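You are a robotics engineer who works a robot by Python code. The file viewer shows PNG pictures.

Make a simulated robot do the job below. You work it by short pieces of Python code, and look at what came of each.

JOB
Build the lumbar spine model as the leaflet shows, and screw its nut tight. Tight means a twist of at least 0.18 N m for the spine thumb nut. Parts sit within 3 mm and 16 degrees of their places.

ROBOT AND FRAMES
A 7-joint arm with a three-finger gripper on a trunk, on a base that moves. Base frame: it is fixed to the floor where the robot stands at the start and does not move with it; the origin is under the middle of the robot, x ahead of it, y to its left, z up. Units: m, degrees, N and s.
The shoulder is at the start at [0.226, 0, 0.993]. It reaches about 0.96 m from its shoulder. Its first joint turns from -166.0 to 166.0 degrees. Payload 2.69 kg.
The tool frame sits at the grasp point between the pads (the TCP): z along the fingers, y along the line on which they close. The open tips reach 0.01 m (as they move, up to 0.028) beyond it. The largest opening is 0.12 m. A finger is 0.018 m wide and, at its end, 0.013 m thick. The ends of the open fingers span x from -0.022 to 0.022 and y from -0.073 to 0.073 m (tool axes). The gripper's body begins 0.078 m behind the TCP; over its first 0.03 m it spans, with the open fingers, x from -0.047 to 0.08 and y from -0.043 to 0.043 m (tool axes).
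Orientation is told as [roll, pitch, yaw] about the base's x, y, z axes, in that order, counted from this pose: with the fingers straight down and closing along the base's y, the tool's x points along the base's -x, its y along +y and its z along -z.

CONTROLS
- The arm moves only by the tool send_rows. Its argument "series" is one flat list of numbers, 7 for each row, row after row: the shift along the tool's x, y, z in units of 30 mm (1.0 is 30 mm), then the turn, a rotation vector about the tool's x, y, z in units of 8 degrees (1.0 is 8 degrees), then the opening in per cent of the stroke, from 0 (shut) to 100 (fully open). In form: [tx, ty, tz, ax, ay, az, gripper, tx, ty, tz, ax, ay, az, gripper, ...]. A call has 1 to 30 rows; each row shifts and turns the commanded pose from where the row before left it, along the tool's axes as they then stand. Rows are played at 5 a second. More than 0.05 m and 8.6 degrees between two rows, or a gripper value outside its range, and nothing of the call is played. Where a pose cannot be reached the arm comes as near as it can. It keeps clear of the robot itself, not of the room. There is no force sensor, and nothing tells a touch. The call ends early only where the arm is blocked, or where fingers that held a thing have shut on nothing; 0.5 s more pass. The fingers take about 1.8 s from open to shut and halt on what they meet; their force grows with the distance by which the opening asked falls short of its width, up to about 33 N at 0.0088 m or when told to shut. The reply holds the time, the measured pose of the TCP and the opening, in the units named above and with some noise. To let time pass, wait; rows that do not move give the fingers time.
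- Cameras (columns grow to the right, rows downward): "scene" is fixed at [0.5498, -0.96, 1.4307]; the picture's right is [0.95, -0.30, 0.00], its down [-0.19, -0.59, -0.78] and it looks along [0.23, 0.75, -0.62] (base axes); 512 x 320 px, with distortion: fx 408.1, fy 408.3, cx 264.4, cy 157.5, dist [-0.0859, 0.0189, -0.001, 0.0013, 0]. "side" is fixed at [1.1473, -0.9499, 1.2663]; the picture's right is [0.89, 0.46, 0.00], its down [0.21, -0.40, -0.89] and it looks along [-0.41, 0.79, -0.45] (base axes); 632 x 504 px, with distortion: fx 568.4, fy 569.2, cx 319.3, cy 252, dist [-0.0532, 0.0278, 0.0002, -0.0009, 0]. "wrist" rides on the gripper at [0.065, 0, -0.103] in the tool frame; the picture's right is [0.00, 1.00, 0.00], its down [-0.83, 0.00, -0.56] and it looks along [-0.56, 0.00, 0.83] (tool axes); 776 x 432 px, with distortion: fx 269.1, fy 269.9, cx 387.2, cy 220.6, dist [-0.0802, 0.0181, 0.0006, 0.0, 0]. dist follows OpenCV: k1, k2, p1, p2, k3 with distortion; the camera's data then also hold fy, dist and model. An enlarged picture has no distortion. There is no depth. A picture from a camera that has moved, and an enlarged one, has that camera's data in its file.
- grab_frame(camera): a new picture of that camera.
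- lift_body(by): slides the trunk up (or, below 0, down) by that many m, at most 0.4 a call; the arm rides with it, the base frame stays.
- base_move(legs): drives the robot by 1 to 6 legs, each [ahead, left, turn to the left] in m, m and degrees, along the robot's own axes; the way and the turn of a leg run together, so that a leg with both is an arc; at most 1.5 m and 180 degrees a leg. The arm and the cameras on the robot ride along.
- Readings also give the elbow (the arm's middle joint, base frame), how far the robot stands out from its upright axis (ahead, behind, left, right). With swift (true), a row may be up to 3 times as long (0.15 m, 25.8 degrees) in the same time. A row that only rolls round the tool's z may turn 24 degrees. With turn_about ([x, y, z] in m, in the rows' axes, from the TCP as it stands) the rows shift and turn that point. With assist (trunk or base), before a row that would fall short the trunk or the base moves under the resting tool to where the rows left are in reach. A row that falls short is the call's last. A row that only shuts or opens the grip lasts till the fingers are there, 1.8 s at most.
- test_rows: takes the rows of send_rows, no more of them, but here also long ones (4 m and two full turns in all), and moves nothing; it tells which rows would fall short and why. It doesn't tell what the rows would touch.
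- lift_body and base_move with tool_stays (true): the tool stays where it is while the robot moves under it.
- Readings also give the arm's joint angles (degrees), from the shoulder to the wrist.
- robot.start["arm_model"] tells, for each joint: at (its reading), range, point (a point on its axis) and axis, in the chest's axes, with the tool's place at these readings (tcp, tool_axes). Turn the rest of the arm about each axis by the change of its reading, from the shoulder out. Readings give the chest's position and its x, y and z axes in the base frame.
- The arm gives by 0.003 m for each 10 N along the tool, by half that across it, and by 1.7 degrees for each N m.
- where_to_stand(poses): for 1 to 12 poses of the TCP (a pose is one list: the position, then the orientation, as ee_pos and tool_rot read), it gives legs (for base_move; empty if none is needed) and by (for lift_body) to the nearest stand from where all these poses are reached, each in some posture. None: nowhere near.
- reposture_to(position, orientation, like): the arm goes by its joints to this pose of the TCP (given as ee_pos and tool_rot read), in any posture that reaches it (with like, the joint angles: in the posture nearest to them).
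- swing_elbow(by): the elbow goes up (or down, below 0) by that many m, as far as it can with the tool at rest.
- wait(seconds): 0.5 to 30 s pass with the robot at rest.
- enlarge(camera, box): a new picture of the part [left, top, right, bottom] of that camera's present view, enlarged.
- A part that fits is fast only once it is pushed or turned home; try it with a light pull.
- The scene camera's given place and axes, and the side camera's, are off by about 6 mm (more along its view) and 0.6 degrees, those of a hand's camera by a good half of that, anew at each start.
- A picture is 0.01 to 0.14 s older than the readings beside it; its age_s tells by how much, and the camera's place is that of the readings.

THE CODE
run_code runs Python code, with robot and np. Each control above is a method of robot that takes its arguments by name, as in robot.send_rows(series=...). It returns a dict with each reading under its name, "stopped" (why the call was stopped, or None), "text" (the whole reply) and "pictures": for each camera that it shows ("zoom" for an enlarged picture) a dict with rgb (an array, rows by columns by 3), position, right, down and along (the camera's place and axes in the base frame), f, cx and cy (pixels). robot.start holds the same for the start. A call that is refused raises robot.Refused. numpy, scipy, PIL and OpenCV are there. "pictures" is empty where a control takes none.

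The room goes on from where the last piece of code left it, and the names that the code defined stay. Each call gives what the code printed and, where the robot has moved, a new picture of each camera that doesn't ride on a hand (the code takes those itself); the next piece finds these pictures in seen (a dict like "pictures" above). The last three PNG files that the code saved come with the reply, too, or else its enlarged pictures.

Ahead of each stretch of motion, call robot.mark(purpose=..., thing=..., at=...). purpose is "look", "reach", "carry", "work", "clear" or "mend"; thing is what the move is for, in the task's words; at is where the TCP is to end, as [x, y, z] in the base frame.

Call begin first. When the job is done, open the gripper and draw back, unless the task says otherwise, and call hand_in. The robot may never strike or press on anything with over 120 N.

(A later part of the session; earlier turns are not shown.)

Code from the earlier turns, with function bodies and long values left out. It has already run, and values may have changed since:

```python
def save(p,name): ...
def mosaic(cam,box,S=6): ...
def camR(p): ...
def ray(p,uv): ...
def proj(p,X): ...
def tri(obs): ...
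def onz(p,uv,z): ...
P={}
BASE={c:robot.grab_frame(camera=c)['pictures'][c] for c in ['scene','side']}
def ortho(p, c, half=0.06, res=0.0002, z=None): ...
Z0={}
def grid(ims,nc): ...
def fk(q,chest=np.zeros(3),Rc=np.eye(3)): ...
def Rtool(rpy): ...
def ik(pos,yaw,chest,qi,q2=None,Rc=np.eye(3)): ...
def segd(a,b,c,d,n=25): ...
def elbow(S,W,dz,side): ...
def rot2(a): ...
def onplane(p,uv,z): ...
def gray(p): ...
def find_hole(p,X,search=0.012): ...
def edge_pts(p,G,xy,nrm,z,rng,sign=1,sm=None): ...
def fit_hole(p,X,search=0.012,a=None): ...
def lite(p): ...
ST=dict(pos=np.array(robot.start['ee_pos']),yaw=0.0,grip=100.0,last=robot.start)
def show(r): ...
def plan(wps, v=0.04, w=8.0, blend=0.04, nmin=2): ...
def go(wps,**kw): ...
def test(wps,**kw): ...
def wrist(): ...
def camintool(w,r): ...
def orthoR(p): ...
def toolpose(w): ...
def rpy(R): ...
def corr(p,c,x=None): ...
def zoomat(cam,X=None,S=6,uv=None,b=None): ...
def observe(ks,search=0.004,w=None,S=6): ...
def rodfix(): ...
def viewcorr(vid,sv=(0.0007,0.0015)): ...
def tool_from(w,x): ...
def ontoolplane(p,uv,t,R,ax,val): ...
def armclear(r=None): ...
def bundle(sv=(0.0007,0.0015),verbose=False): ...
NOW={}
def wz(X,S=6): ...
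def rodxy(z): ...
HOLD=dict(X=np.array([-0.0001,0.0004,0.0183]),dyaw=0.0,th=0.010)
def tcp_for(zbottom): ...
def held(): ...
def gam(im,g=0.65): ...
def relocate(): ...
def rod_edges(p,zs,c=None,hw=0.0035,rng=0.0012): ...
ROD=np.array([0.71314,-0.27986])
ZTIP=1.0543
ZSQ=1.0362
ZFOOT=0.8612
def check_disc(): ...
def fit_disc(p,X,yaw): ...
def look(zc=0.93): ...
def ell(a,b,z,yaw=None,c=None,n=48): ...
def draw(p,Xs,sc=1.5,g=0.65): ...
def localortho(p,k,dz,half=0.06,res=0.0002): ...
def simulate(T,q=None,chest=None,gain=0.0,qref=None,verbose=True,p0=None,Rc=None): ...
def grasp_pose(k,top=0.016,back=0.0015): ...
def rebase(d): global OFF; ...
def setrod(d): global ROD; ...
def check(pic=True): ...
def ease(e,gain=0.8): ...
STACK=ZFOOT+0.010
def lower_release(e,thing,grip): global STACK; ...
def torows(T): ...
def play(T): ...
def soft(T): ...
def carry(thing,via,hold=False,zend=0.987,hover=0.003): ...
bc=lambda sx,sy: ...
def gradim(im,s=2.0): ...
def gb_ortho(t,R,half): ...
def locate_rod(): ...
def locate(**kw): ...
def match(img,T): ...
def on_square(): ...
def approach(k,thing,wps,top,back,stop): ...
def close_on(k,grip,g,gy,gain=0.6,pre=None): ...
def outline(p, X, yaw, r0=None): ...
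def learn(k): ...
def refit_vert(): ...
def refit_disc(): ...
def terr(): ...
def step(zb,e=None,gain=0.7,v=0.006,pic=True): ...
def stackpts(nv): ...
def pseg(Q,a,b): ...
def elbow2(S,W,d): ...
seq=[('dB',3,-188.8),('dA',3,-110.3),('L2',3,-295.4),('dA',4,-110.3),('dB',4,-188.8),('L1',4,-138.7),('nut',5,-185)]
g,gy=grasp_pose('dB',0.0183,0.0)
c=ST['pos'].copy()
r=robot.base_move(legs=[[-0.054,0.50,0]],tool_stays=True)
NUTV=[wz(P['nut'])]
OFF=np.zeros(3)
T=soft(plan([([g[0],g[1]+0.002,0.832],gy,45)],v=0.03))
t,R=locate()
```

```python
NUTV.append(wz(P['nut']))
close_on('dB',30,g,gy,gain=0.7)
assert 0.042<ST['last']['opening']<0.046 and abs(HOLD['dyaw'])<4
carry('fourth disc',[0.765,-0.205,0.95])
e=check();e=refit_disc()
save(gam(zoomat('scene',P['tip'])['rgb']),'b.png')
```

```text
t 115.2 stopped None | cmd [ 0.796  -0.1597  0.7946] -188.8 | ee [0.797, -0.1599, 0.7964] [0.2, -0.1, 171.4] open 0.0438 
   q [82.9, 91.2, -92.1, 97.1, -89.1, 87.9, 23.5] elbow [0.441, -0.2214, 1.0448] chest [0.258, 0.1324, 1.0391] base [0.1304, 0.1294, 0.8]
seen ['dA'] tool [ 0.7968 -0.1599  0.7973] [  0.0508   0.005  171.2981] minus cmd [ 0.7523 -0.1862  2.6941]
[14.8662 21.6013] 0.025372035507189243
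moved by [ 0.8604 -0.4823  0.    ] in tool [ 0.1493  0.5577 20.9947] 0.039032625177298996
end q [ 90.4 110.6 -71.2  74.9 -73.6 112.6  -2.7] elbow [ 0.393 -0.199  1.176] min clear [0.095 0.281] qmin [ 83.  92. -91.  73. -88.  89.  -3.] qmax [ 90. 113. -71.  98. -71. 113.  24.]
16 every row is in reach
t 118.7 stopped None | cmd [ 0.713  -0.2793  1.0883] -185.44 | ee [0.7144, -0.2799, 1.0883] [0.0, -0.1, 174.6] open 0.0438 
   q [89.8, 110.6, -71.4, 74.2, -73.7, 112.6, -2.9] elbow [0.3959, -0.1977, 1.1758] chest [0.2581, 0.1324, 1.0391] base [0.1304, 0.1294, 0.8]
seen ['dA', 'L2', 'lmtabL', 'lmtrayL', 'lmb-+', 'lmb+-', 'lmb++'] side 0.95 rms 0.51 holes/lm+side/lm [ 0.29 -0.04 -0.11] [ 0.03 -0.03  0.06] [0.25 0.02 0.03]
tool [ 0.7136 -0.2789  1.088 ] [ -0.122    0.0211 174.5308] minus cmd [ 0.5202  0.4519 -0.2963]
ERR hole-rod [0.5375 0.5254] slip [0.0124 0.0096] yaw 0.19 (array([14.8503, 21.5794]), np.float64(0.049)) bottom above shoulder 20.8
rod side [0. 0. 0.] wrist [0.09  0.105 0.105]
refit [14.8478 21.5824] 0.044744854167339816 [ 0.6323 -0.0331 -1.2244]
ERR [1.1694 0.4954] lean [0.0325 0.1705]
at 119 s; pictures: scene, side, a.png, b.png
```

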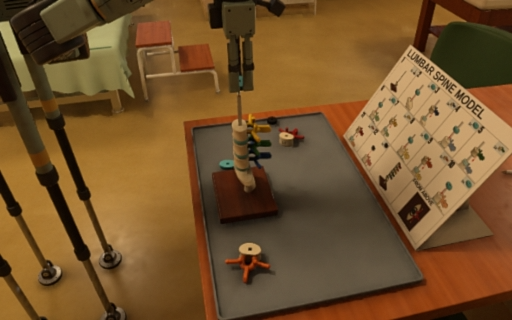

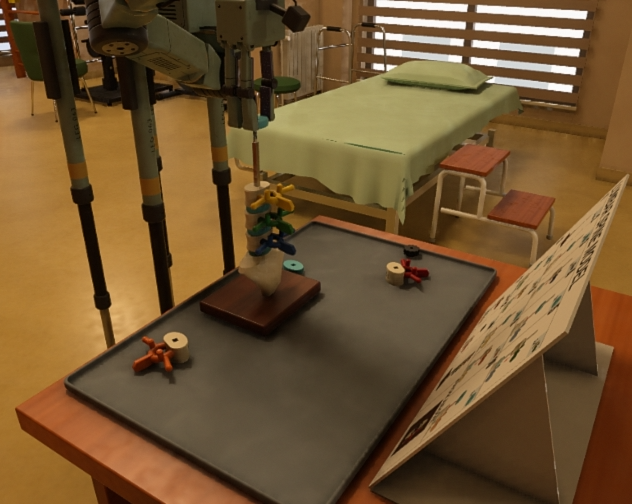

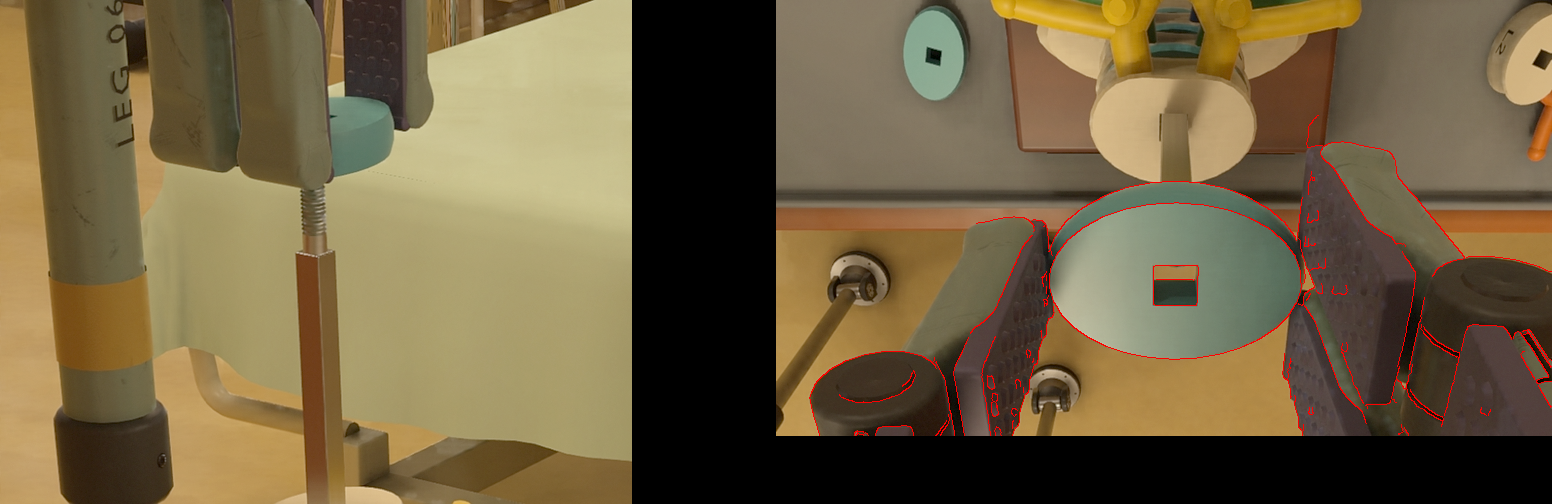

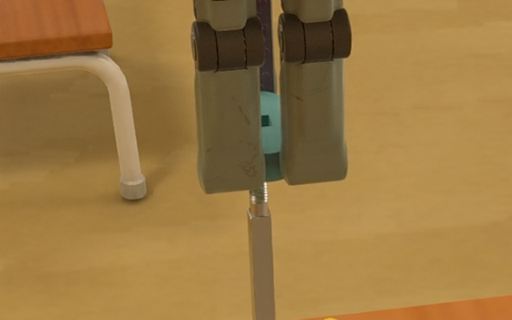

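```python
e=step(ZSQ+0.0012,terr(),0.5,v=0.007)
```

```text
t 120.0 stopped None | cmd [ 0.7124 -0.2793  1.0672] -185.66 | ee [0.7126, -0.2796, 1.0666] [0.0, -0.1, 174.6] open 0.0438 
   q [91.7, 111.2, -74.7, 77.0, -71.6, 108.8, -2.7] elbow [0.383, -0.1965, 1.1745] chest [0.2561, 0.1331, 1.0382] base [0.1304, 0.1294, 0.8]
seen ['dA', 'L2', 'lmtabL', 'lmtrayL', 'lmb-+', 'lmb+-', 'lmb++'] side 0.94 rms 0.93 holes/lm+side/lm [ 0.58 -0.25 -0.17] [-0.    0.    0.14] [0.42 0.04 0.04]
tool [ 0.7122 -0.2791  1.0668] [ -0.1347   0.0275 174.535 ] minus cmd [-0.2452  0.218  -0.3476]
ERR hole-rod [-0.2223  0.2977] slip [-0.0008  0.0007] yaw 0.21 (array([14.7004, 21.3531]), np.float64(0.043)) bottom above shoulder 0.85
rod side [-0.     0.015  0.015] wrist [0.39  0.435 0.48 ]
at 120 s; pictures: scene, side, a.png
```

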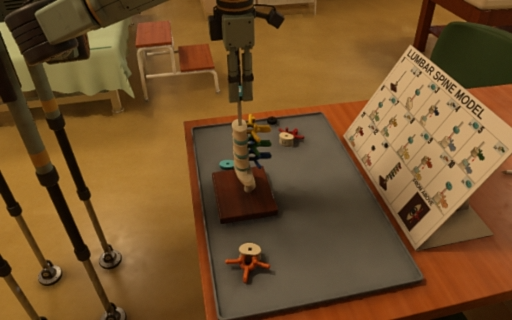

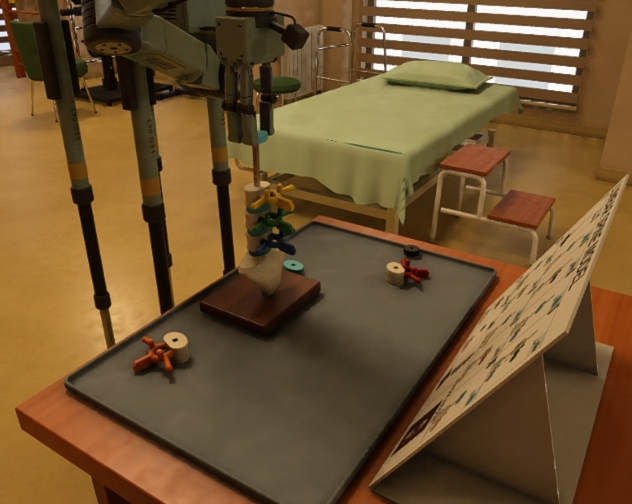

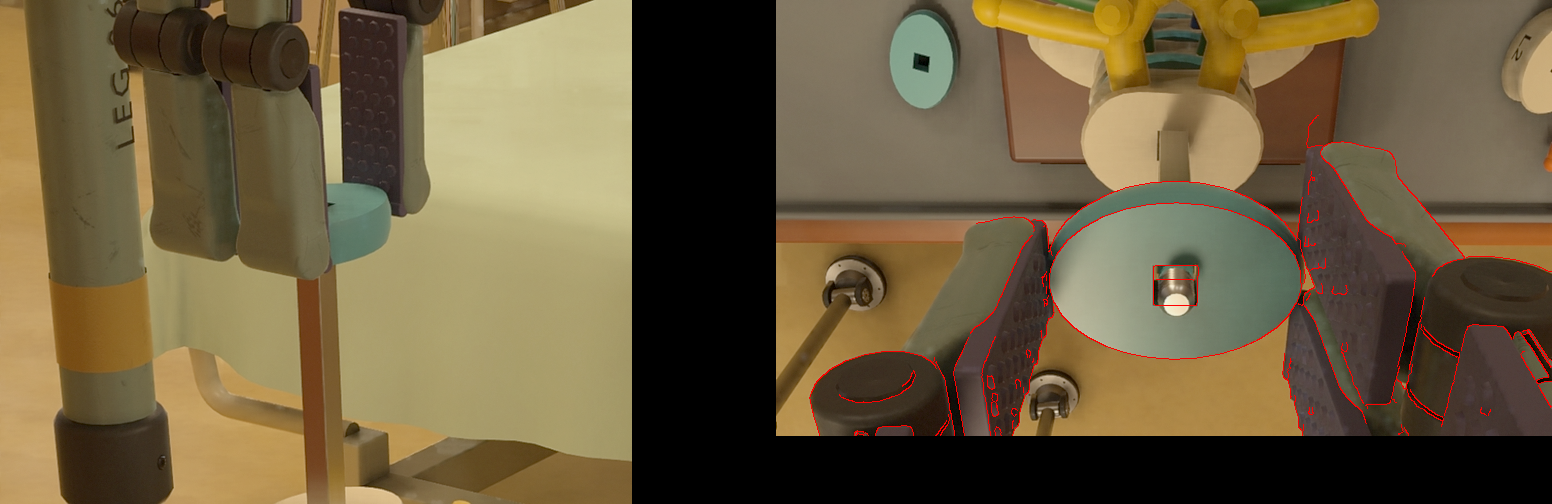

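```python
e=ease(e,0.6)
if on_square(): lower_release(e*0.5,'fourth disc',47)
```

```text
t 121.0 stopped None | cmd [ 0.7124 -0.2793  1.0625] -185.66 | ee [0.7132, -0.2804, 1.0622] [0.0, -0.1, 174.6] open 0.0438 
   q [91.9, 110.8, -74.9, 77.4, -71.8, 108.4, -2.7] elbow [0.3819, -0.1994, 1.1744] chest [0.2561, 0.1332, 1.0383] base [0.1304, 0.1294, 0.8]
seen ['dA', 'L2', 'lmtabL', 'lmtrayL', 'lmb-+', 'lmb+-', 'lmb++'] side 0.94 rms 0.58 holes/lm+side/lm [ 0.51 -0.19 -0.05] [ 0.04 -0.06  0.04] [0.42 0.12 0.14]
tool [ 0.712  -0.2797  1.0628] [ -0.151    0.0691 174.5297] minus cmd [-0.3751 -0.392   0.3407]
ERR hole-rod [-0.33  -0.306] slip [0.001  0.0081] yaw 0.2 (array([14.6948, 21.3543]), np.float64(0.039)) bottom above shoulder -3.16
rod side [ 0.015 -0.     0.015] wrist [0.315 0.36  0.225]
t 122.7 stopped None | cmd [ 0.7124 -0.2793  1.001 ] -185.66 | ee [0.714, -0.2807, 1.0009] [-0.1, -0.1, 174.6] open 0.0438 
   q [93.9, 106.0, -77.9, 83.9, -74.7, 103.4, -0.5] elbow [0.3707, -0.2154, 1.1452] chest [0.2561, 0.1332, 1.0383] base [0.1304, 0.1294, 0.8]
t 123.2 stopped None | cmd [ 0.7124 -0.2793  1.001 ] -185.66 | ee [0.7139, -0.2807, 1.0012] [0.0, -0.1, 174.6] open 0.0568 
   q [94.0, 106.1, -77.9, 84.0, -74.7, 103.4, -0.4] elbow [0.3714, -0.2136, 1.1459] chest [0.2561, 0.1332, 1.0383] base [0.1304, 0.1294, 0.8]
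seen ['dA', 'L2'] tool [ 0.7127 -0.2802  1.001 ] [ -0.223    0.0147 174.5076] minus cmd [ 0.2997 -0.8799  0.0535]
rod side [0.24  0.48  0.405] wrist [-0.405 -0.405 -0.42 ]
at 123 s; pictures: scene, side, a.png
```

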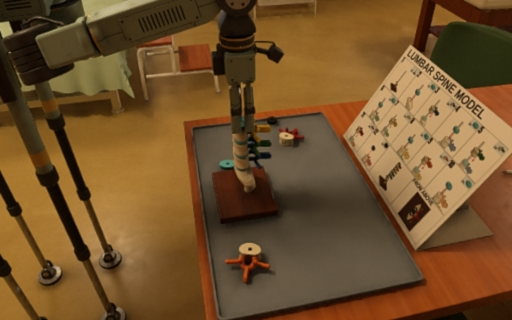

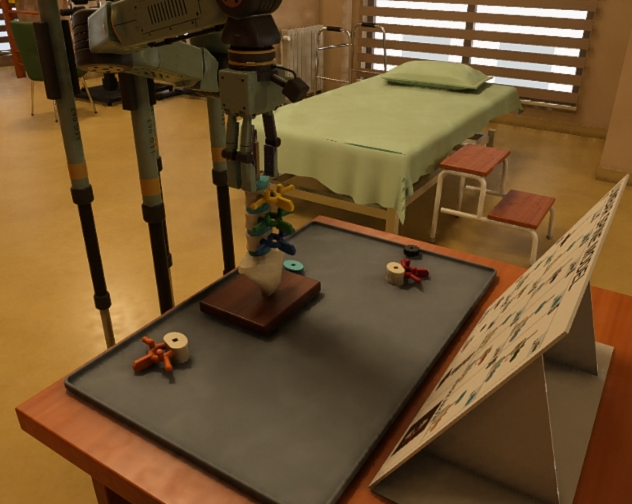

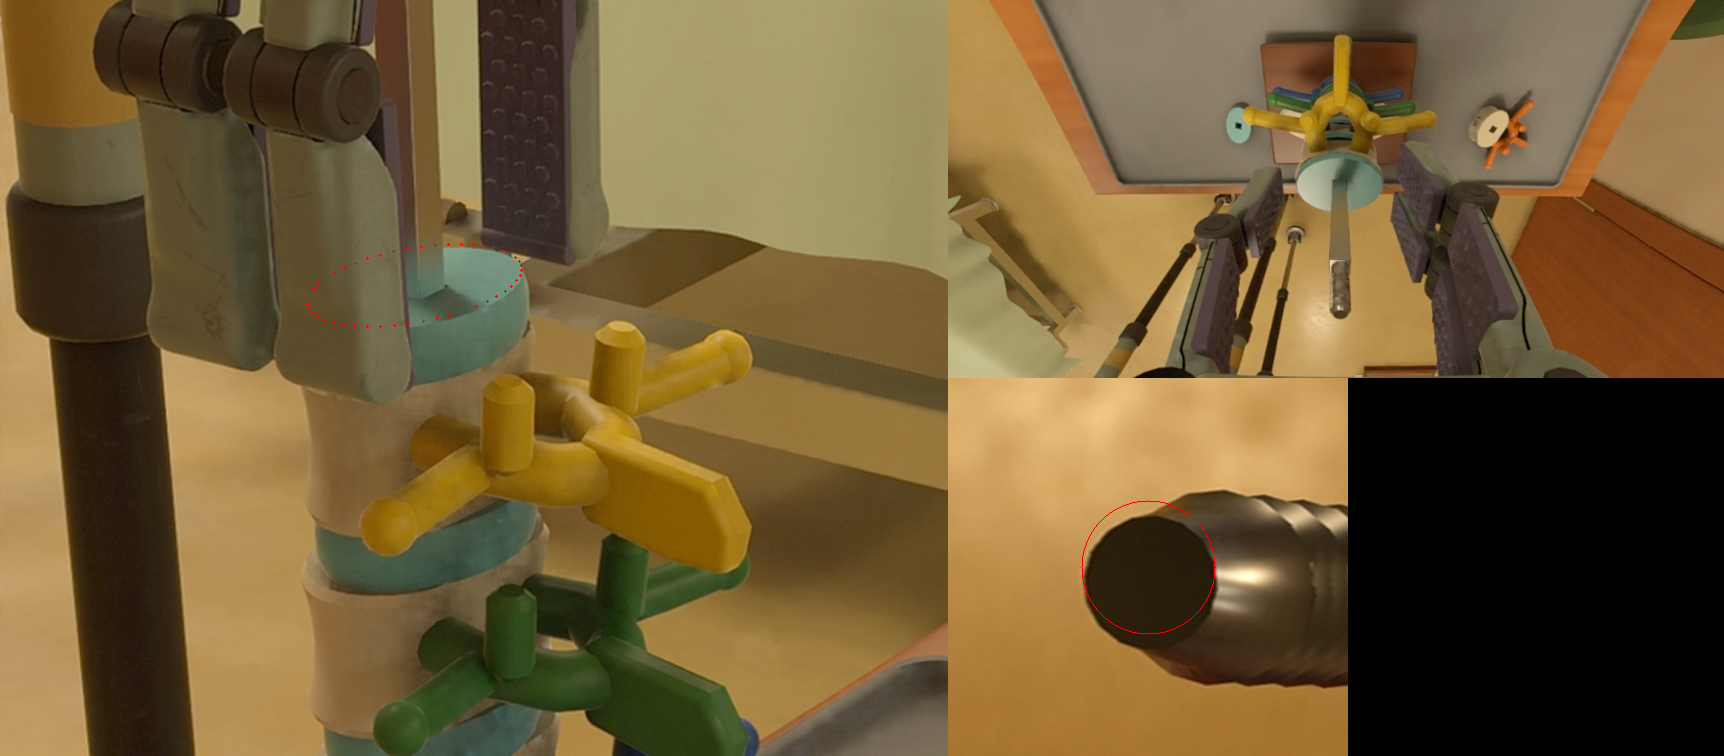

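```python
OFFROD=OFF.copy();print(OFFROD)
c=ST['pos'].copy()
g,gy=approach('L2','orange vertebra L2',[([c[0]-0.004,c[1],1.03],None,None),([0.640,-0.273,1.03],-188,None),([0.665,-0.41,1.0],-245,None)],0.016,0.002,0.014)
armclear()
def rodcheck(zs=(1.03,1.025,1.02)):
    A=[];b=[]
    for c_ in BASE:
        o,n=rod_edges(zoomat(c_,P['sq']),zs);print(c_,o[:,1:].round(2).tolist());A.append(n);b.append(np.median(o[:,3]))
    print('rod shift',np.linalg.solve(A,b))
rodcheck()
```

```text
[ 0.0004 -0.0004  0.0004]
end q [ 88.8  94.9 -96.   54.5 -82.5  88.   81.3] elbow [ 0.402 -0.223  1.066] min clear [0.162 0.316] qmin [ 89.  95. -96.  54. -83.  88.  -1.] qmax [104. 108. -74.  90. -72. 106.  81.]
20 every row is in reach
t 127.6 stopped None | cmd [ 0.681  -0.4539  0.8223] -295.4 | ee [0.6834, -0.4551, 0.8233] [0.1, -0.1, 65.1] open 0.0568 
   q [88.2, 95.2, -96.5, 53.5, -81.8, 88.0, 80.5] elbow [0.4084, -0.2253, 1.0679] chest [0.2561, 0.1332, 1.0383] base [0.1304, 0.1294, 0.8]
seen ['L2'] tool [ 0.6836 -0.4541  0.8233] [ 0.1584 -0.0886 64.9897] minus cmd [ 2.6746 -0.1554  0.9652]
part in tool [ 3.0357  2.7175 30.9682]
fk tcp [ 0.6831 -0.4547  0.8234] forearm-rod 0.162 upper-rod 0.312
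scene [[0.09, -0.09, 0.0], [0.03, -0.12, -0.05], [1.05, -0.15, 0.45]]
side [[0.18, -0.18, -0.0], [0.15, -0.18, -0.02], [0.15, -0.18, -0.02]]
rod shift [-0.0048 -0.0201]
at 128 s; pictures: scene, side, a.png
```

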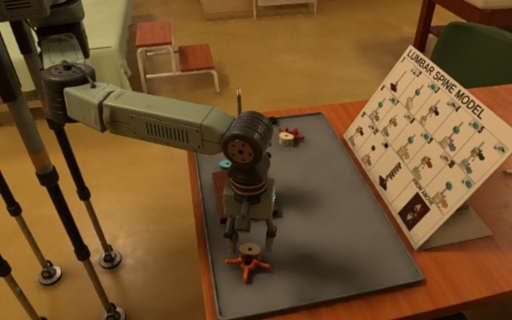

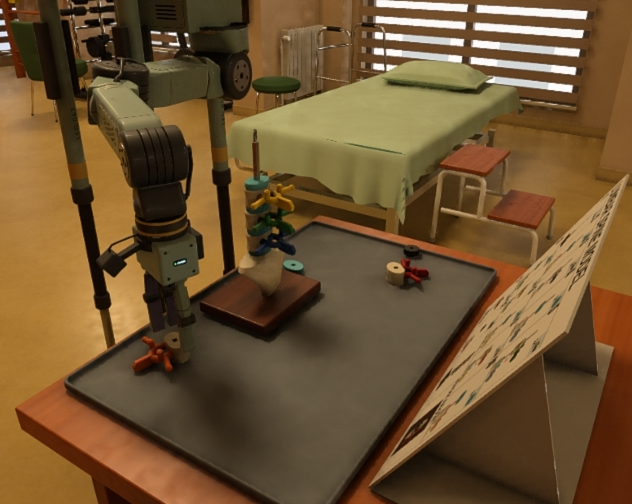

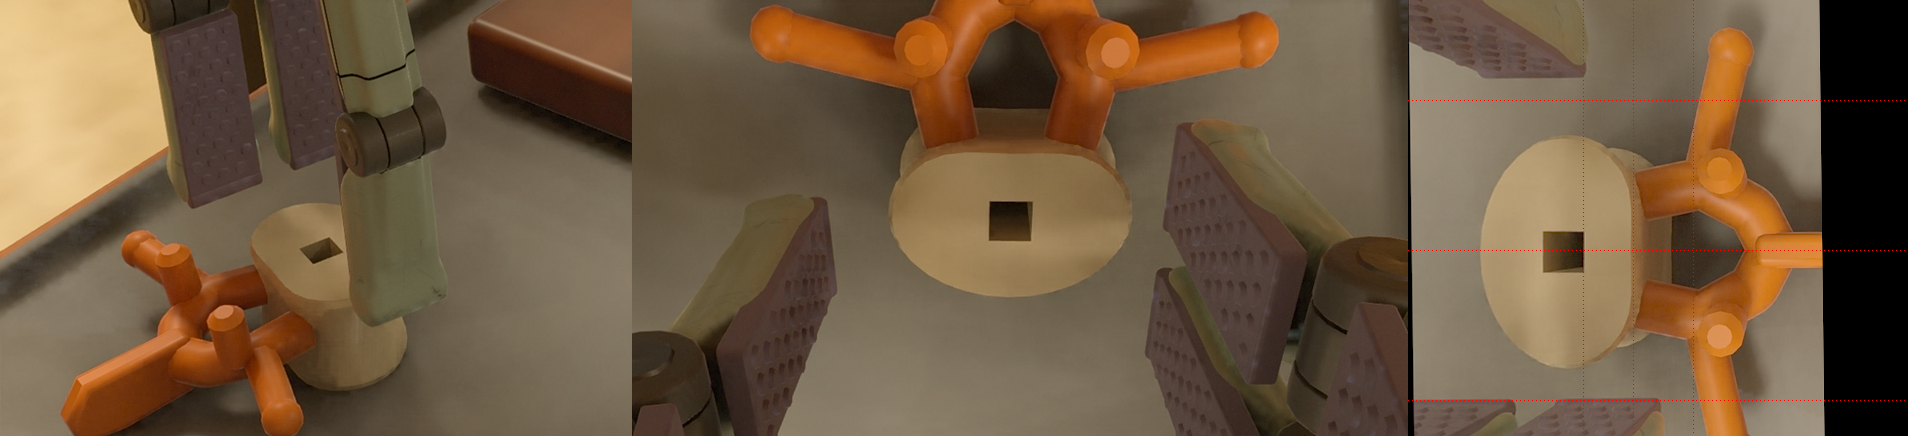

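```python
g,gy=grasp_pose('L2',0.0155,0.0016)
close_on('L2',29,g,gy,gain=0.7)
assert 0.040<ST['last']['opening']<0.046 and abs(HOLD['dyaw'])<4
rebase(OFFROD-OFF)
carry('orange vertebra L2',[0.694,-0.38,0.90],hover=0.003)
e=check();e=refit_vert()
```

```text
t 129.6 stopped None | cmd [ 0.6808 -0.4543  0.8078] -295.4 | ee [0.6799, -0.4551, 0.808] [0.1, -0.1, 65.1] open 0.043 
   q [88.8, 94.2, -97.1, 54.4, -82.3, 86.9, 80.6] elbow [0.4044, -0.2272, 1.0592] chest [0.2561, 0.1332, 1.0383] base [0.1304, 0.1294, 0.8]
seen [] tool [ 0.6812 -0.4558  0.8081] [-0.0221 -0.092  64.9756] minus cmd [ 0.4081 -1.4808  0.2765]
[7.675  7.6853] 0.03486939923811836 0.00835486806826796
moved by [ 0.1122 -1.8311  0.    ] in tool [ 2.0658  0.4365 15.7731] 0.8095028320322086
end q [ 90.9 114.8 -75.   73.1 -69.1 110.3  -3.8] elbow [ 0.389 -0.189  1.198] min clear [0.164 0.318] qmin [ 85.  95. -97.  49. -82.  88.  -9.] qmax [ 91. 116. -75.  73. -69. 113.  81.]
21 would fall short: row 16 (row 16: the arm would meet the robot's body; short by 0.012 m and 3.0 degrees; another posture of the arm reaches the last pose; with assist the robot looks for a place from which the rows are in reach)
Traceback (most recent call last):
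  File "code66", line 6, in <module>
    carry('orange vertebra L2',[0.694,-0.38,0.90],hover=0.003)
    ~~~~~^^^^^^^^^^^^^^^^^^^^^^^^^^^^^^^^^^^^^^^^^^^^^^^^^^^^^
  File "code40", line 9, in carry
    assert 'every row' in tx and o[:,10:].min()>0.066
           ^^^^^^^^^^^^^^^^^^^^^^^^^^^^^^^^^^^^^^^^^^
AssertionError
at 130 s; pictures: scene, side, a.png
```

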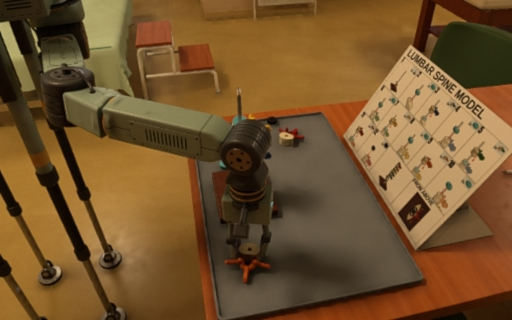

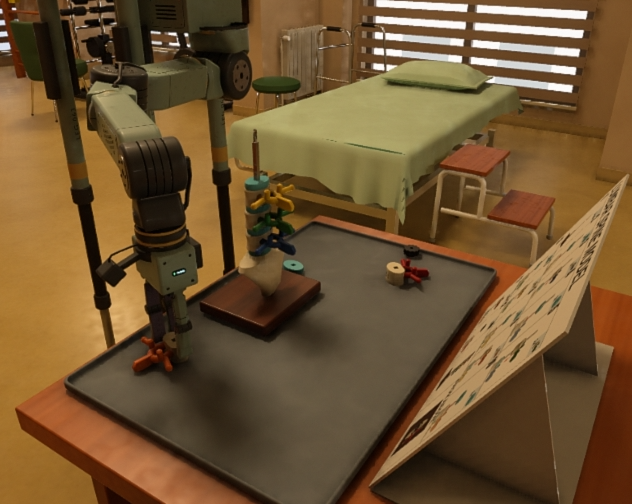

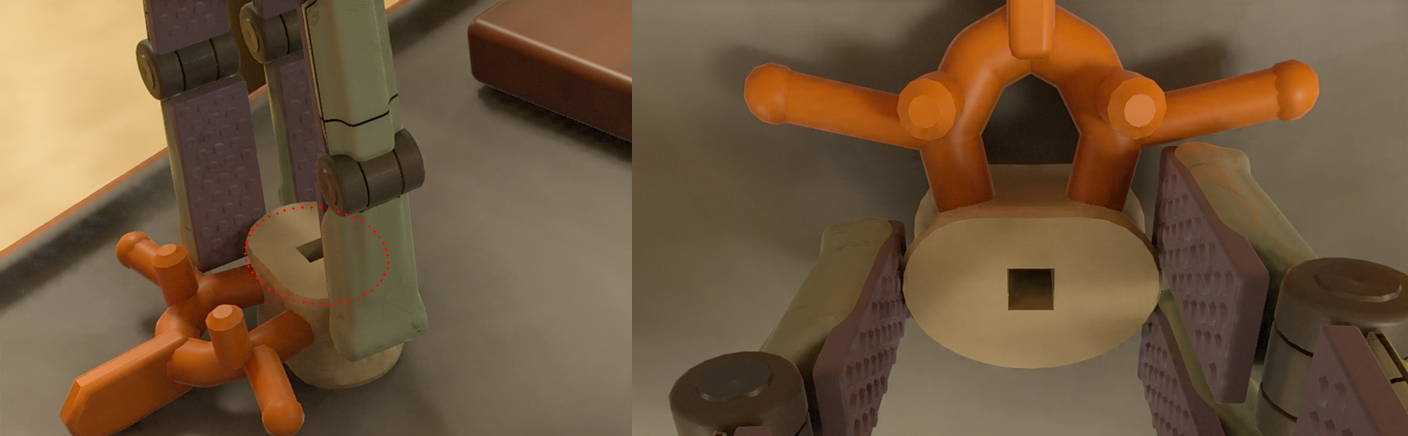

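```python
def carry_path(via,hover=0.003,extra=0.016,blend=0.04):
    tg,y=tcp_for(ZTIP+hover);zt=tg[2]+extra;p0=ST['pos'].copy()
    return soft(plan([([p0[0],p0[1],via[2]],None,None),([via[0],via[1],zt],y+(ST['yaw']-y)*0.12,None),([tg[0],tg[1],zt],y,None),(tg,y,None)],v=0.035,blend=blend))
print(carry_path([0.694,-0.38,0.90])[13:18])
for via,extra in [([0.694,-0.38,0.90],0.008),([0.70,-0.36,0.95],0.008),([0.74,-0.37,0.92],0.008),([0.74,-0.37,0.92],0.016),([0.66,-0.34,0.92],0.008),([0.66,-0.34,0.92],0.016),([0.70,-0.35,0.97],0.005)]:
    T=carry_path(via,extra=extra);o=simulate(T,verbose=False);print(via,extra,len(T),o[:,:2].max(0).round(),robot.test_rows(series=sum(torows(T),[]))['text'][:140])
```

```text
[[   0.6926   -0.3866    1.0911 -209.7883   29.    ]
 [   0.6951   -0.3729    1.1059 -202.0868   29.    ]
 [   0.6999   -0.3454    1.1149 -194.9018   29.    ]
 [   0.7055   -0.3122    1.115  -190.495    29.    ]
 [   0.7104   -0.2837    1.1115 -186.7822   29.    ]]
[0.694, -0.38, 0.9] 0.008 21 [ 91. 115.] every row is in reach
[0.7, -0.36, 0.95] 0.008 21 [ 91. 115.] every row is in reach
[0.74, -0.37, 0.92] 0.008 21 [ 91. 116.] every row is in reach
[0.74, -0.37, 0.92] 0.016 21 [ 91. 116.] would fall short: row 17 (row 17: the arm would meet the robot's body; short by 0.024 m and 3.0 degrees; another posture of the arm reaches 
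[0.66, -0.34, 0.92] 0.008 21 [ 95. 115.] every row is in reach
[0.66, -0.34, 0.92] 0.016 21 [ 95. 115.] would fall short: row 16 (row 16: the arm would meet the robot's body; short by 0.009 m and 3.0 degrees; another posture of the arm reaches 
[0.7, -0.35, 0.97] 0.005 22 [ 91. 115.] every row is in reach
at 130 s; pictures: scene, side
```

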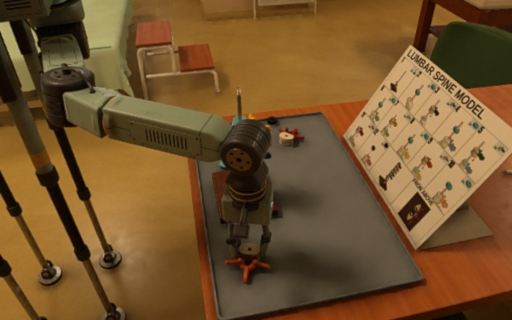

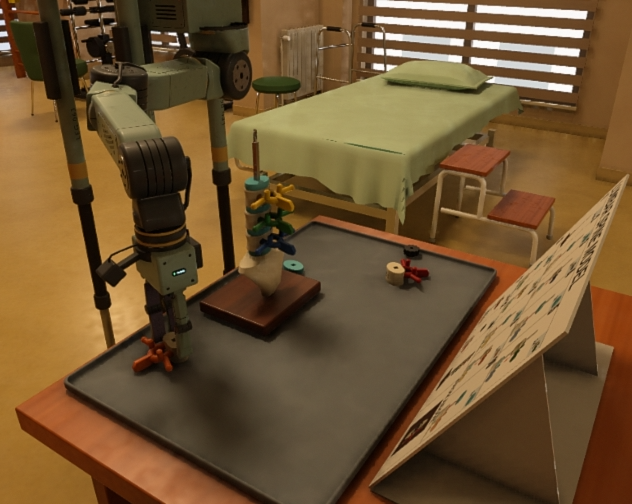

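```python
def carry(thing,via,extra=0.006,hover=0.003):
    tg,y=tcp_for(STACK)
    T=carry_path(via,hover,extra,0.03);o=simulate(T);tx=robot.test_rows(series=sum(torows(T[:30]),[]))['text'];print(len(T),tx)
    assert 'every row' in tx and o[:,10:].min()>0.066
    robot.mark(purpose='carry',thing=thing,at=[float(x) for x in tg])
    play(T)
carry('orange vertebra L2',[0.697,-0.375,0.92])
e=check();e=refit_vert()
```

```text
end q [ 90.9 114.8 -74.9  73.1 -69.3 110.4  -3.8] elbow [ 0.389 -0.189  1.197] min clear [0.164 0.317] qmin [ 85.  95. -97.  51. -82.  88.  -8.] qmax [ 91. 115. -75.  73. -69. 112.  81.]
21 every row is in reach
t 134.1 stopped None | cmd [ 0.7111 -0.2793  1.0991] -186.21 | ee [0.7109, -0.2799, 1.0988] [-0.2, 0.1, 173.8] open 0.043 
   q [90.0, 111.8, -71.1, 73.0, -72.8, 113.2, -3.0] elbow [0.3924, -0.1981, 1.1825] chest [0.2562, 0.1331, 1.0378] base [0.1304, 0.1294, 0.8]
seen ['dA', 'lmtabL', 'lmtrayL', 'lmb+-', 'lmb++'] side 0.33 rms 0.71 holes/lm+side/lm [ 0.06 -0.6  -0.04] [-0.01 -0.19 -0.12] [-0.01 -0.19 -0.12]
tool [ 0.71   -0.2798  1.0986] [ -0.2549   0.2245 173.8229] minus cmd [-1.1796 -0.5791 -0.4306]
ERR hole-rod [-0.9561 -0.4253] slip [0.0133 0.0105] yaw -0.07 (array([7.6811, 7.6858]), np.float64(0.007)) bottom above shoulder 20.68
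rod side [-0.015 -0.015 -0.015] wrist [-0.09  -0.075 -0.03 ]
refit [7.6879 7.6855 7.6865 7.7024] 0.006719055873005583 [-0.0533 -0.0062  0.1112]
ERR [-1.0079 -0.4129] lean [0.3397 0.1974]
at 134 s; pictures: scene, side, a.png, b.png
```

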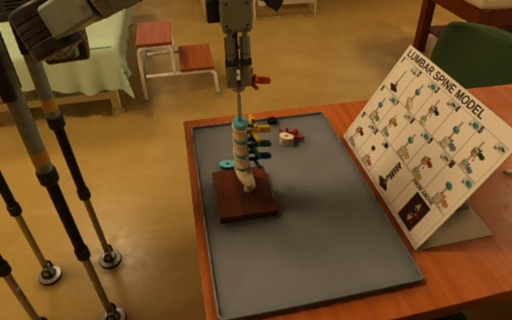

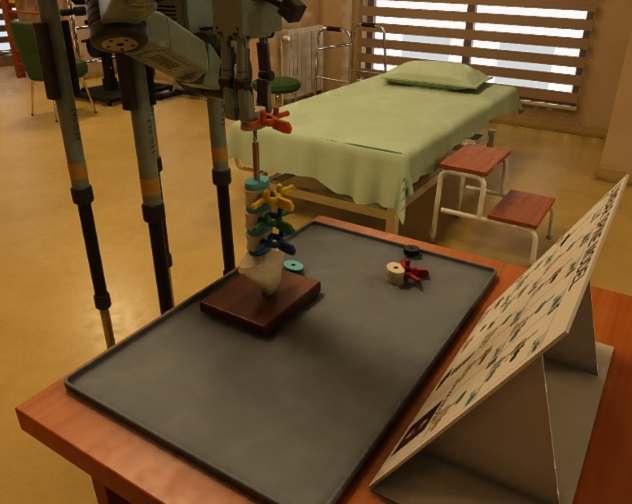

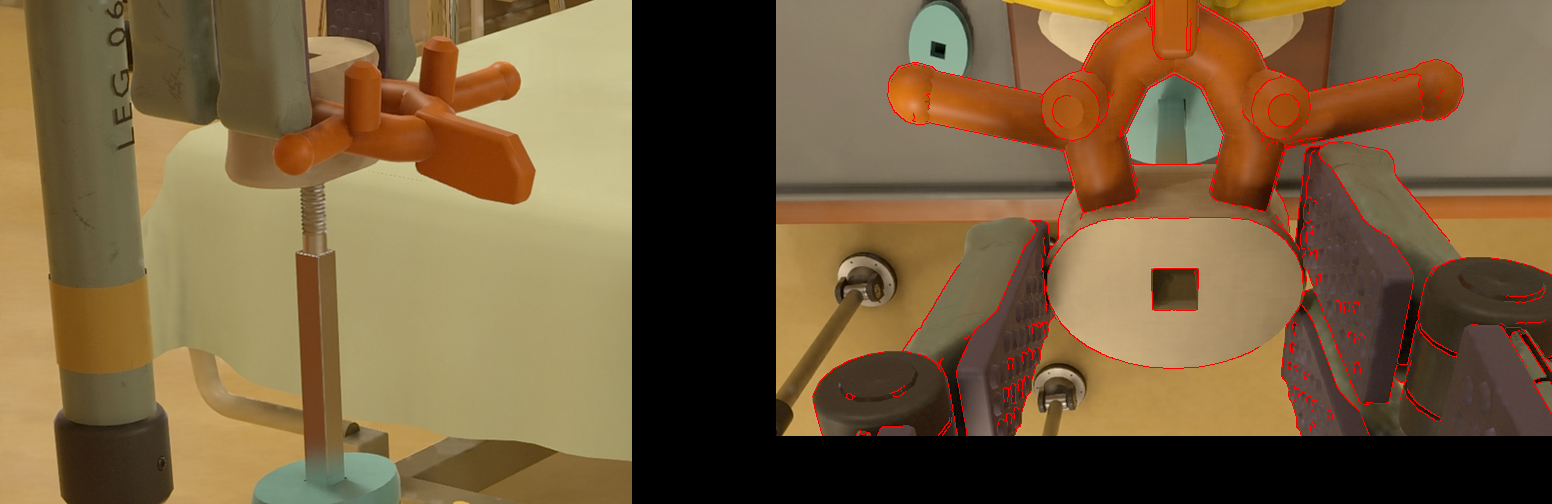

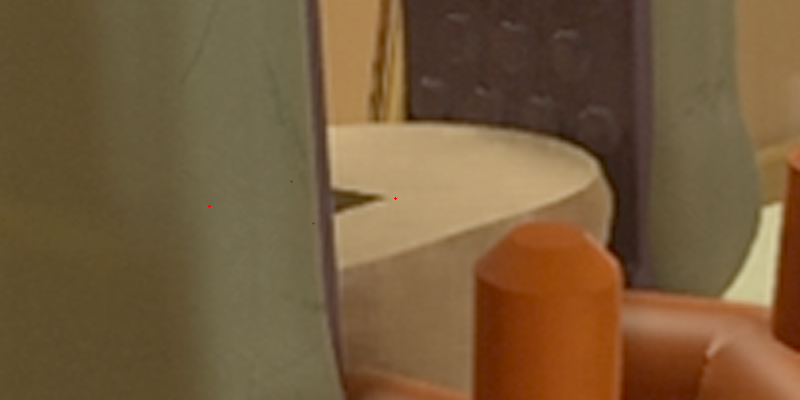

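```python
def sidecorner():
    zs=zoomat('side',held());c=held();sq=np.c_[c[:2]+np.array([[1,1],[1,-1],[-1,-1],[-1,1]])*0.00385@rot2(rpy(NOW['R'])[2]+HOLD['dyaw']).T,np.full(4,c[2])]
    ims=[]
    for z in (zs,zoomat('scene',held())):
        im=draw(z,[sq],4);u=(proj(z,c)*4).astype(int);ims.append(im[u[1]-200:u[1]+200,u[0]-300:u[0]+400])
    save(np.hstack(ims),'b.png')
e=step(ZSQ+0.0015,np.array([-0.0014,-0.00045]),0.6,v=0.006);sidecorner()
```

```text
t 135.4 stopped None | cmd [ 0.7112 -0.2793  1.0796] -186.11 | ee [0.7116, -0.2798, 1.0823] [-0.2, 0.1, 173.7] open 0.043 
   q [90.8, 110.4, -71.7, 75.5, -73.3, 111.7, -1.9] elbow [0.3873, -0.199, 1.1704] chest [0.2561, 0.1332, 1.0378] base [0.1304, 0.1294, 0.8]
seen ['lmtabL', 'lmtrayL', 'lmb+-', 'lmb++'] side 0.94 rms 0.54 holes/lm+side/lm [0.08 0.61 0.99] [0. 0. 0.] [-0.09  0.17  0.23]
tool [ 0.7109 -0.2791  1.081 ] [ -0.2278   0.2293 173.7204] minus cmd [-0.2972  0.1571  1.3703]
ERR hole-rod [-0.0739  0.284 ] slip [ 0.0036 -0.0025] yaw -0.27 (array([7.6747, 7.6998]), np.float64(0.061)) bottom above shoulder 2.88
rod side [ 0.     0.    -0.015] wrist [-0.36  -0.21  -0.405]
at 135 s; pictures: scene, side, a.png, b.png
```

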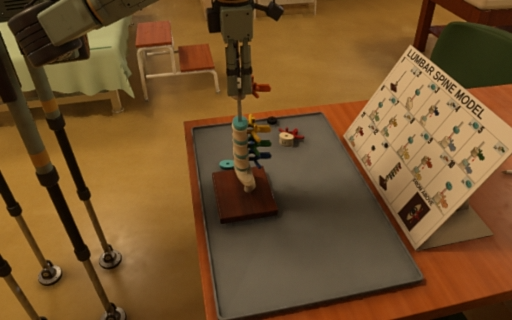

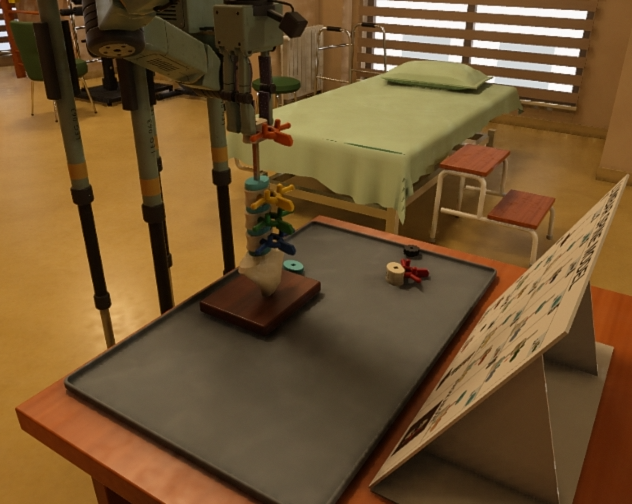

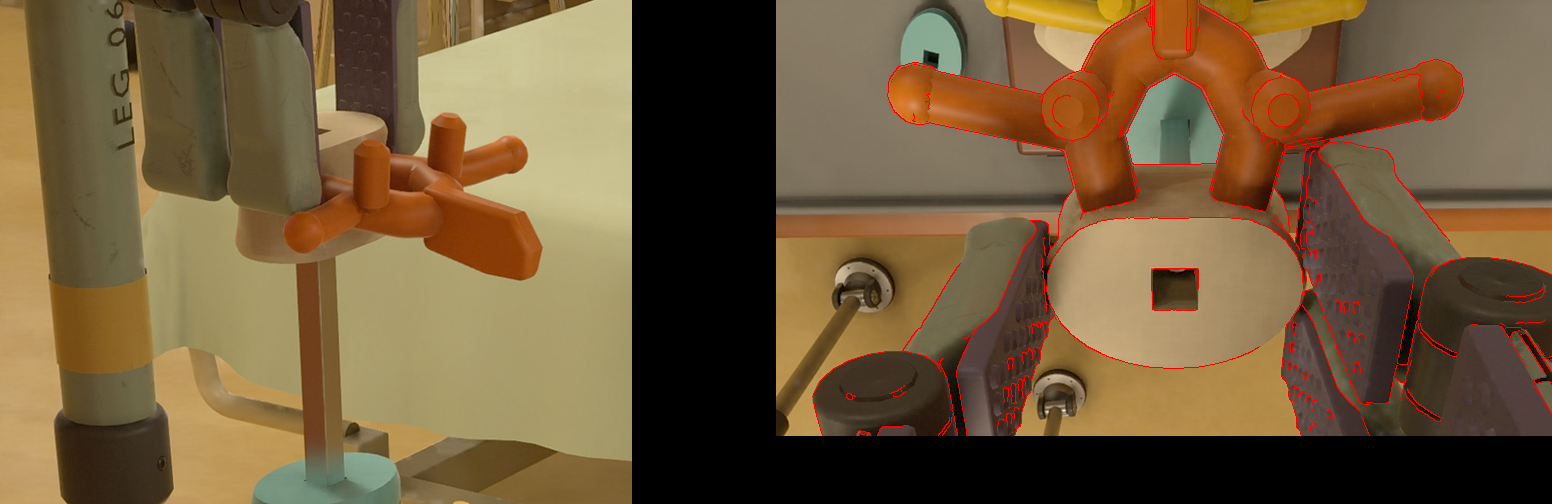

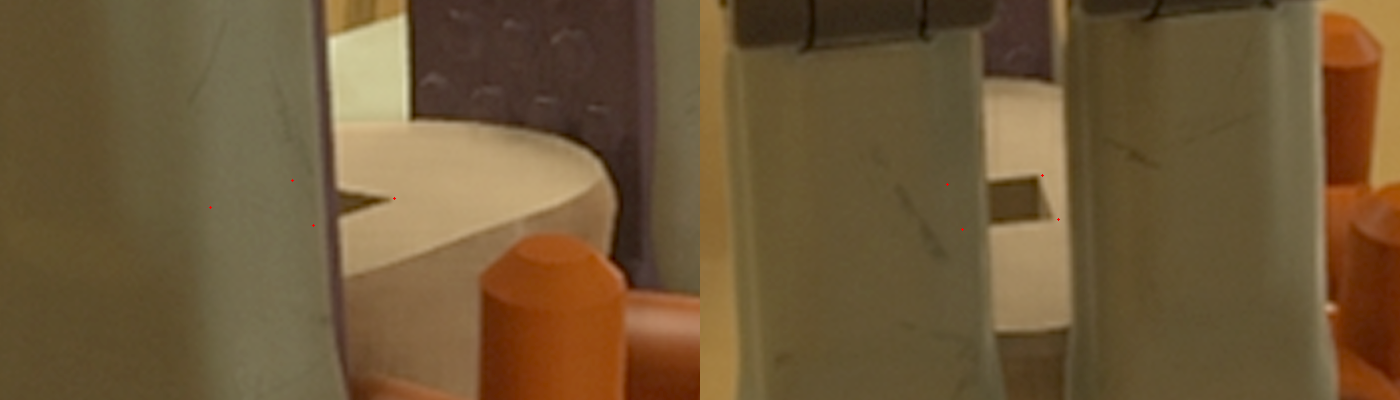

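```python
rebase([0,0,0.0008])
def ease(e,gain=0.8,ds=(-0.0003,0.001,0.0035)):
    rebase(np.r_[gain*np.array(e),0]);tg,y=tcp_for(ZSQ)
    play(np.array([np.r_[tg-[0,0,d],y,ST['grip']] for d in ds]));return check()
e=ease(np.array([-0.00027,0.0005]),0.7,(-0.001,0.0,0.0013,0.0036))
if on_square(): lower_release(e*0.5,'orange vertebra L2',46)
```

```text
t 136.5 stopped None | cmd [ 0.7112 -0.2793  1.0745] -186.11 | ee [0.7126, -0.2794, 1.074] [-0.2, 0.1, 173.7] open 0.043 
   q [90.9, 109.9, -72.0, 76.1, -73.6, 111.2, -1.6] elbow [0.3887, -0.1998, 1.1706] chest [0.2561, 0.1331, 1.0378] base [0.1304, 0.1294, 0.8]
seen ['lmtabL', 'lmtrayL', 'lmb+-', 'lmb++'] side 0.91 rms 0.68 holes/lm+side/lm [ 0.16 -1.34  0.85] [0. 0. 0.] [ 0.34  0.04 -0.08]
tool [ 0.7116 -0.2791  1.0751] [ -0.1818   0.2444 173.7319] minus cmd [0.3864 0.2106 0.6355]
ERR hole-rod [0.617  0.3033] slip [ 0.0202 -0.0071] yaw -0.21 (array([7.7141, 7.686 ]), np.float64(0.021)) bottom above shoulder -2.96
rod side [ 0.    -0.     0.015] wrist [ 0.03 -0.15 -0.09]
t 138.0 stopped None | cmd [ 0.7112 -0.2793  1.0231] -186.11 | ee [0.7123, -0.2799, 1.0222] [-0.2, 0.1, 173.7] open 0.043 
   q [93.8, 108.2, -77.3, 82.2, -72.9, 104.3, -0.5] elbow [0.3702, -0.2073, 1.1567] chest [0.2561, 0.1331, 1.0386] base [0.1304, 0.1294, 0.8]
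t 138.7 stopped None | cmd [ 0.7112 -0.2793  1.0231] -186.11 | ee [0.7124, -0.2799, 1.0221] [0.1, 0.0, 174.2] open 0.0554 
   q [93.8, 108.2, -77.3, 82.4, -73.2, 104.3, -0.7] elbow [0.3702, -0.2073, 1.1567] chest [0.2561, 0.1332, 1.0386] base [0.1304, 0.1294, 0.8]
seen [] tool [ 0.7113 -0.28    1.023 ] [  0.024    0.2015 174.0872] minus cmd [ 0.1174 -0.7163 -0.1122]
rod side [0.165 0.105 0.09 ] wrist [-0.345 -0.39  -0.42 ]
at 139 s; pictures: scene, side, a.png
```

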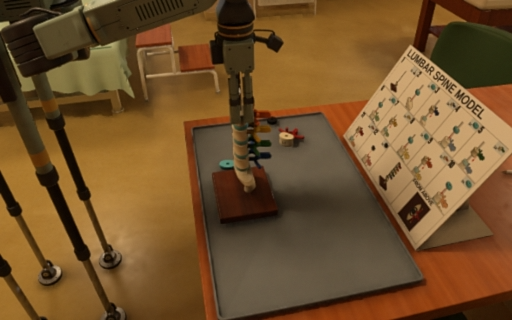

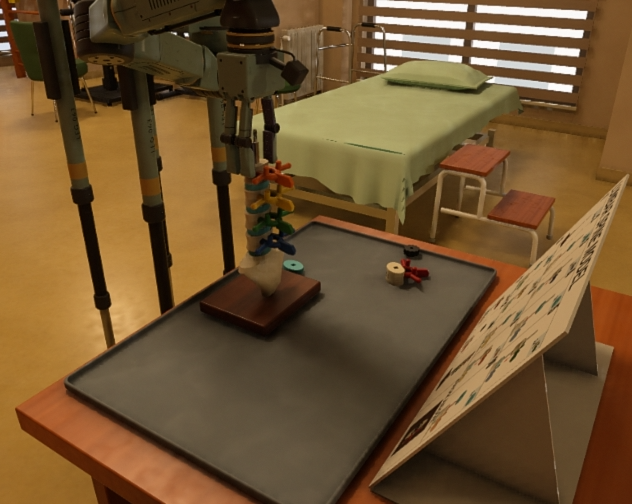

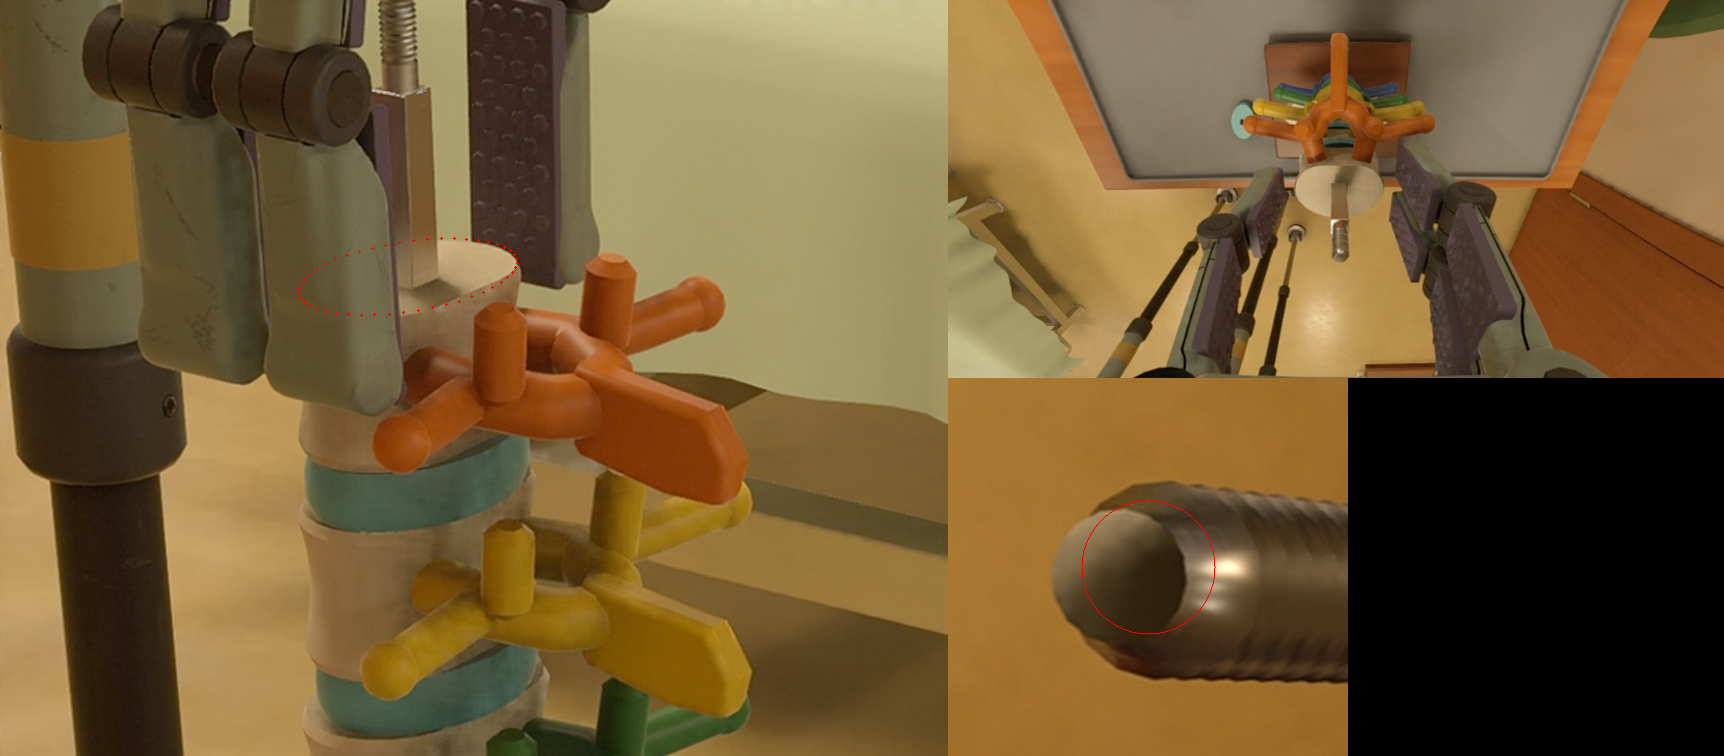

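```python
OFFROD=OFF.copy();print(OFFROD)
c=ST['pos'].copy()
g,gy=approach('dA','fifth disc',[([c[0]-0.006,c[1],1.05],None,None),([0.645,-0.273,1.055],-184,None),([0.695,-0.158,1.02],-128,None)],0.0183,0.0,0.028)
armclear();rodcheck((1.03,1.025,1.022))
save(grid([gam(zoomat('side',np.array([0.71,-0.22,0.97]),S=2.5)['rgb']),gam(NOW['w']['rgb'])],2),'b.png')
```

```text
[-0.0005 -0.0002  0.0012]
end q [ 97.1  87.9 -85.7 113.  -90.2  94.8 -53.3] elbow [ 0.35  -0.227  1.028] min clear [0.118 0.364] qmin [ 94.  88. -86.  81. -90.  95. -53.] qmax [103. 110. -68. 113. -70. 107.  -1.]
17 every row is in reach
t 142.4 stopped None | cmd [ 0.7043 -0.1597  0.8226] -110.3 | ee [0.706, -0.1619, 0.8229] [0.0, -0.1, -110.0] open 0.0554 
   q [97.1, 94.6, -90.0, 112.6, -85.8, 88.3, -54.1] elbow [0.3537, -0.2264, 1.0649] chest [0.2561, 0.1331, 1.0383] base [0.1304, 0.1294, 0.8]
seen ['dA'] tool [ 0.7058 -0.1619  0.8227] [  -0.0856    0.031  -109.9977] minus cmd [ 1.5054 -2.2067  0.15  ]
part in tool [ 1.5321 -1.7999 46.4536]
fk tcp [ 0.7061 -0.1609  0.8234] forearm-rod 0.117 upper-rod 0.367
scene [[0.96, 0.12, 0.54], [0.99, -0.15, 0.42], [1.02, -0.18, 0.42]]
side [[0.18, -0.18, -0.0], [0.15, -0.18, -0.02], [0.15, -0.18, -0.02]]
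rod shift [ 0.312  -0.5029]
at 142 s; pictures: scene, side, a.png, b.png
```

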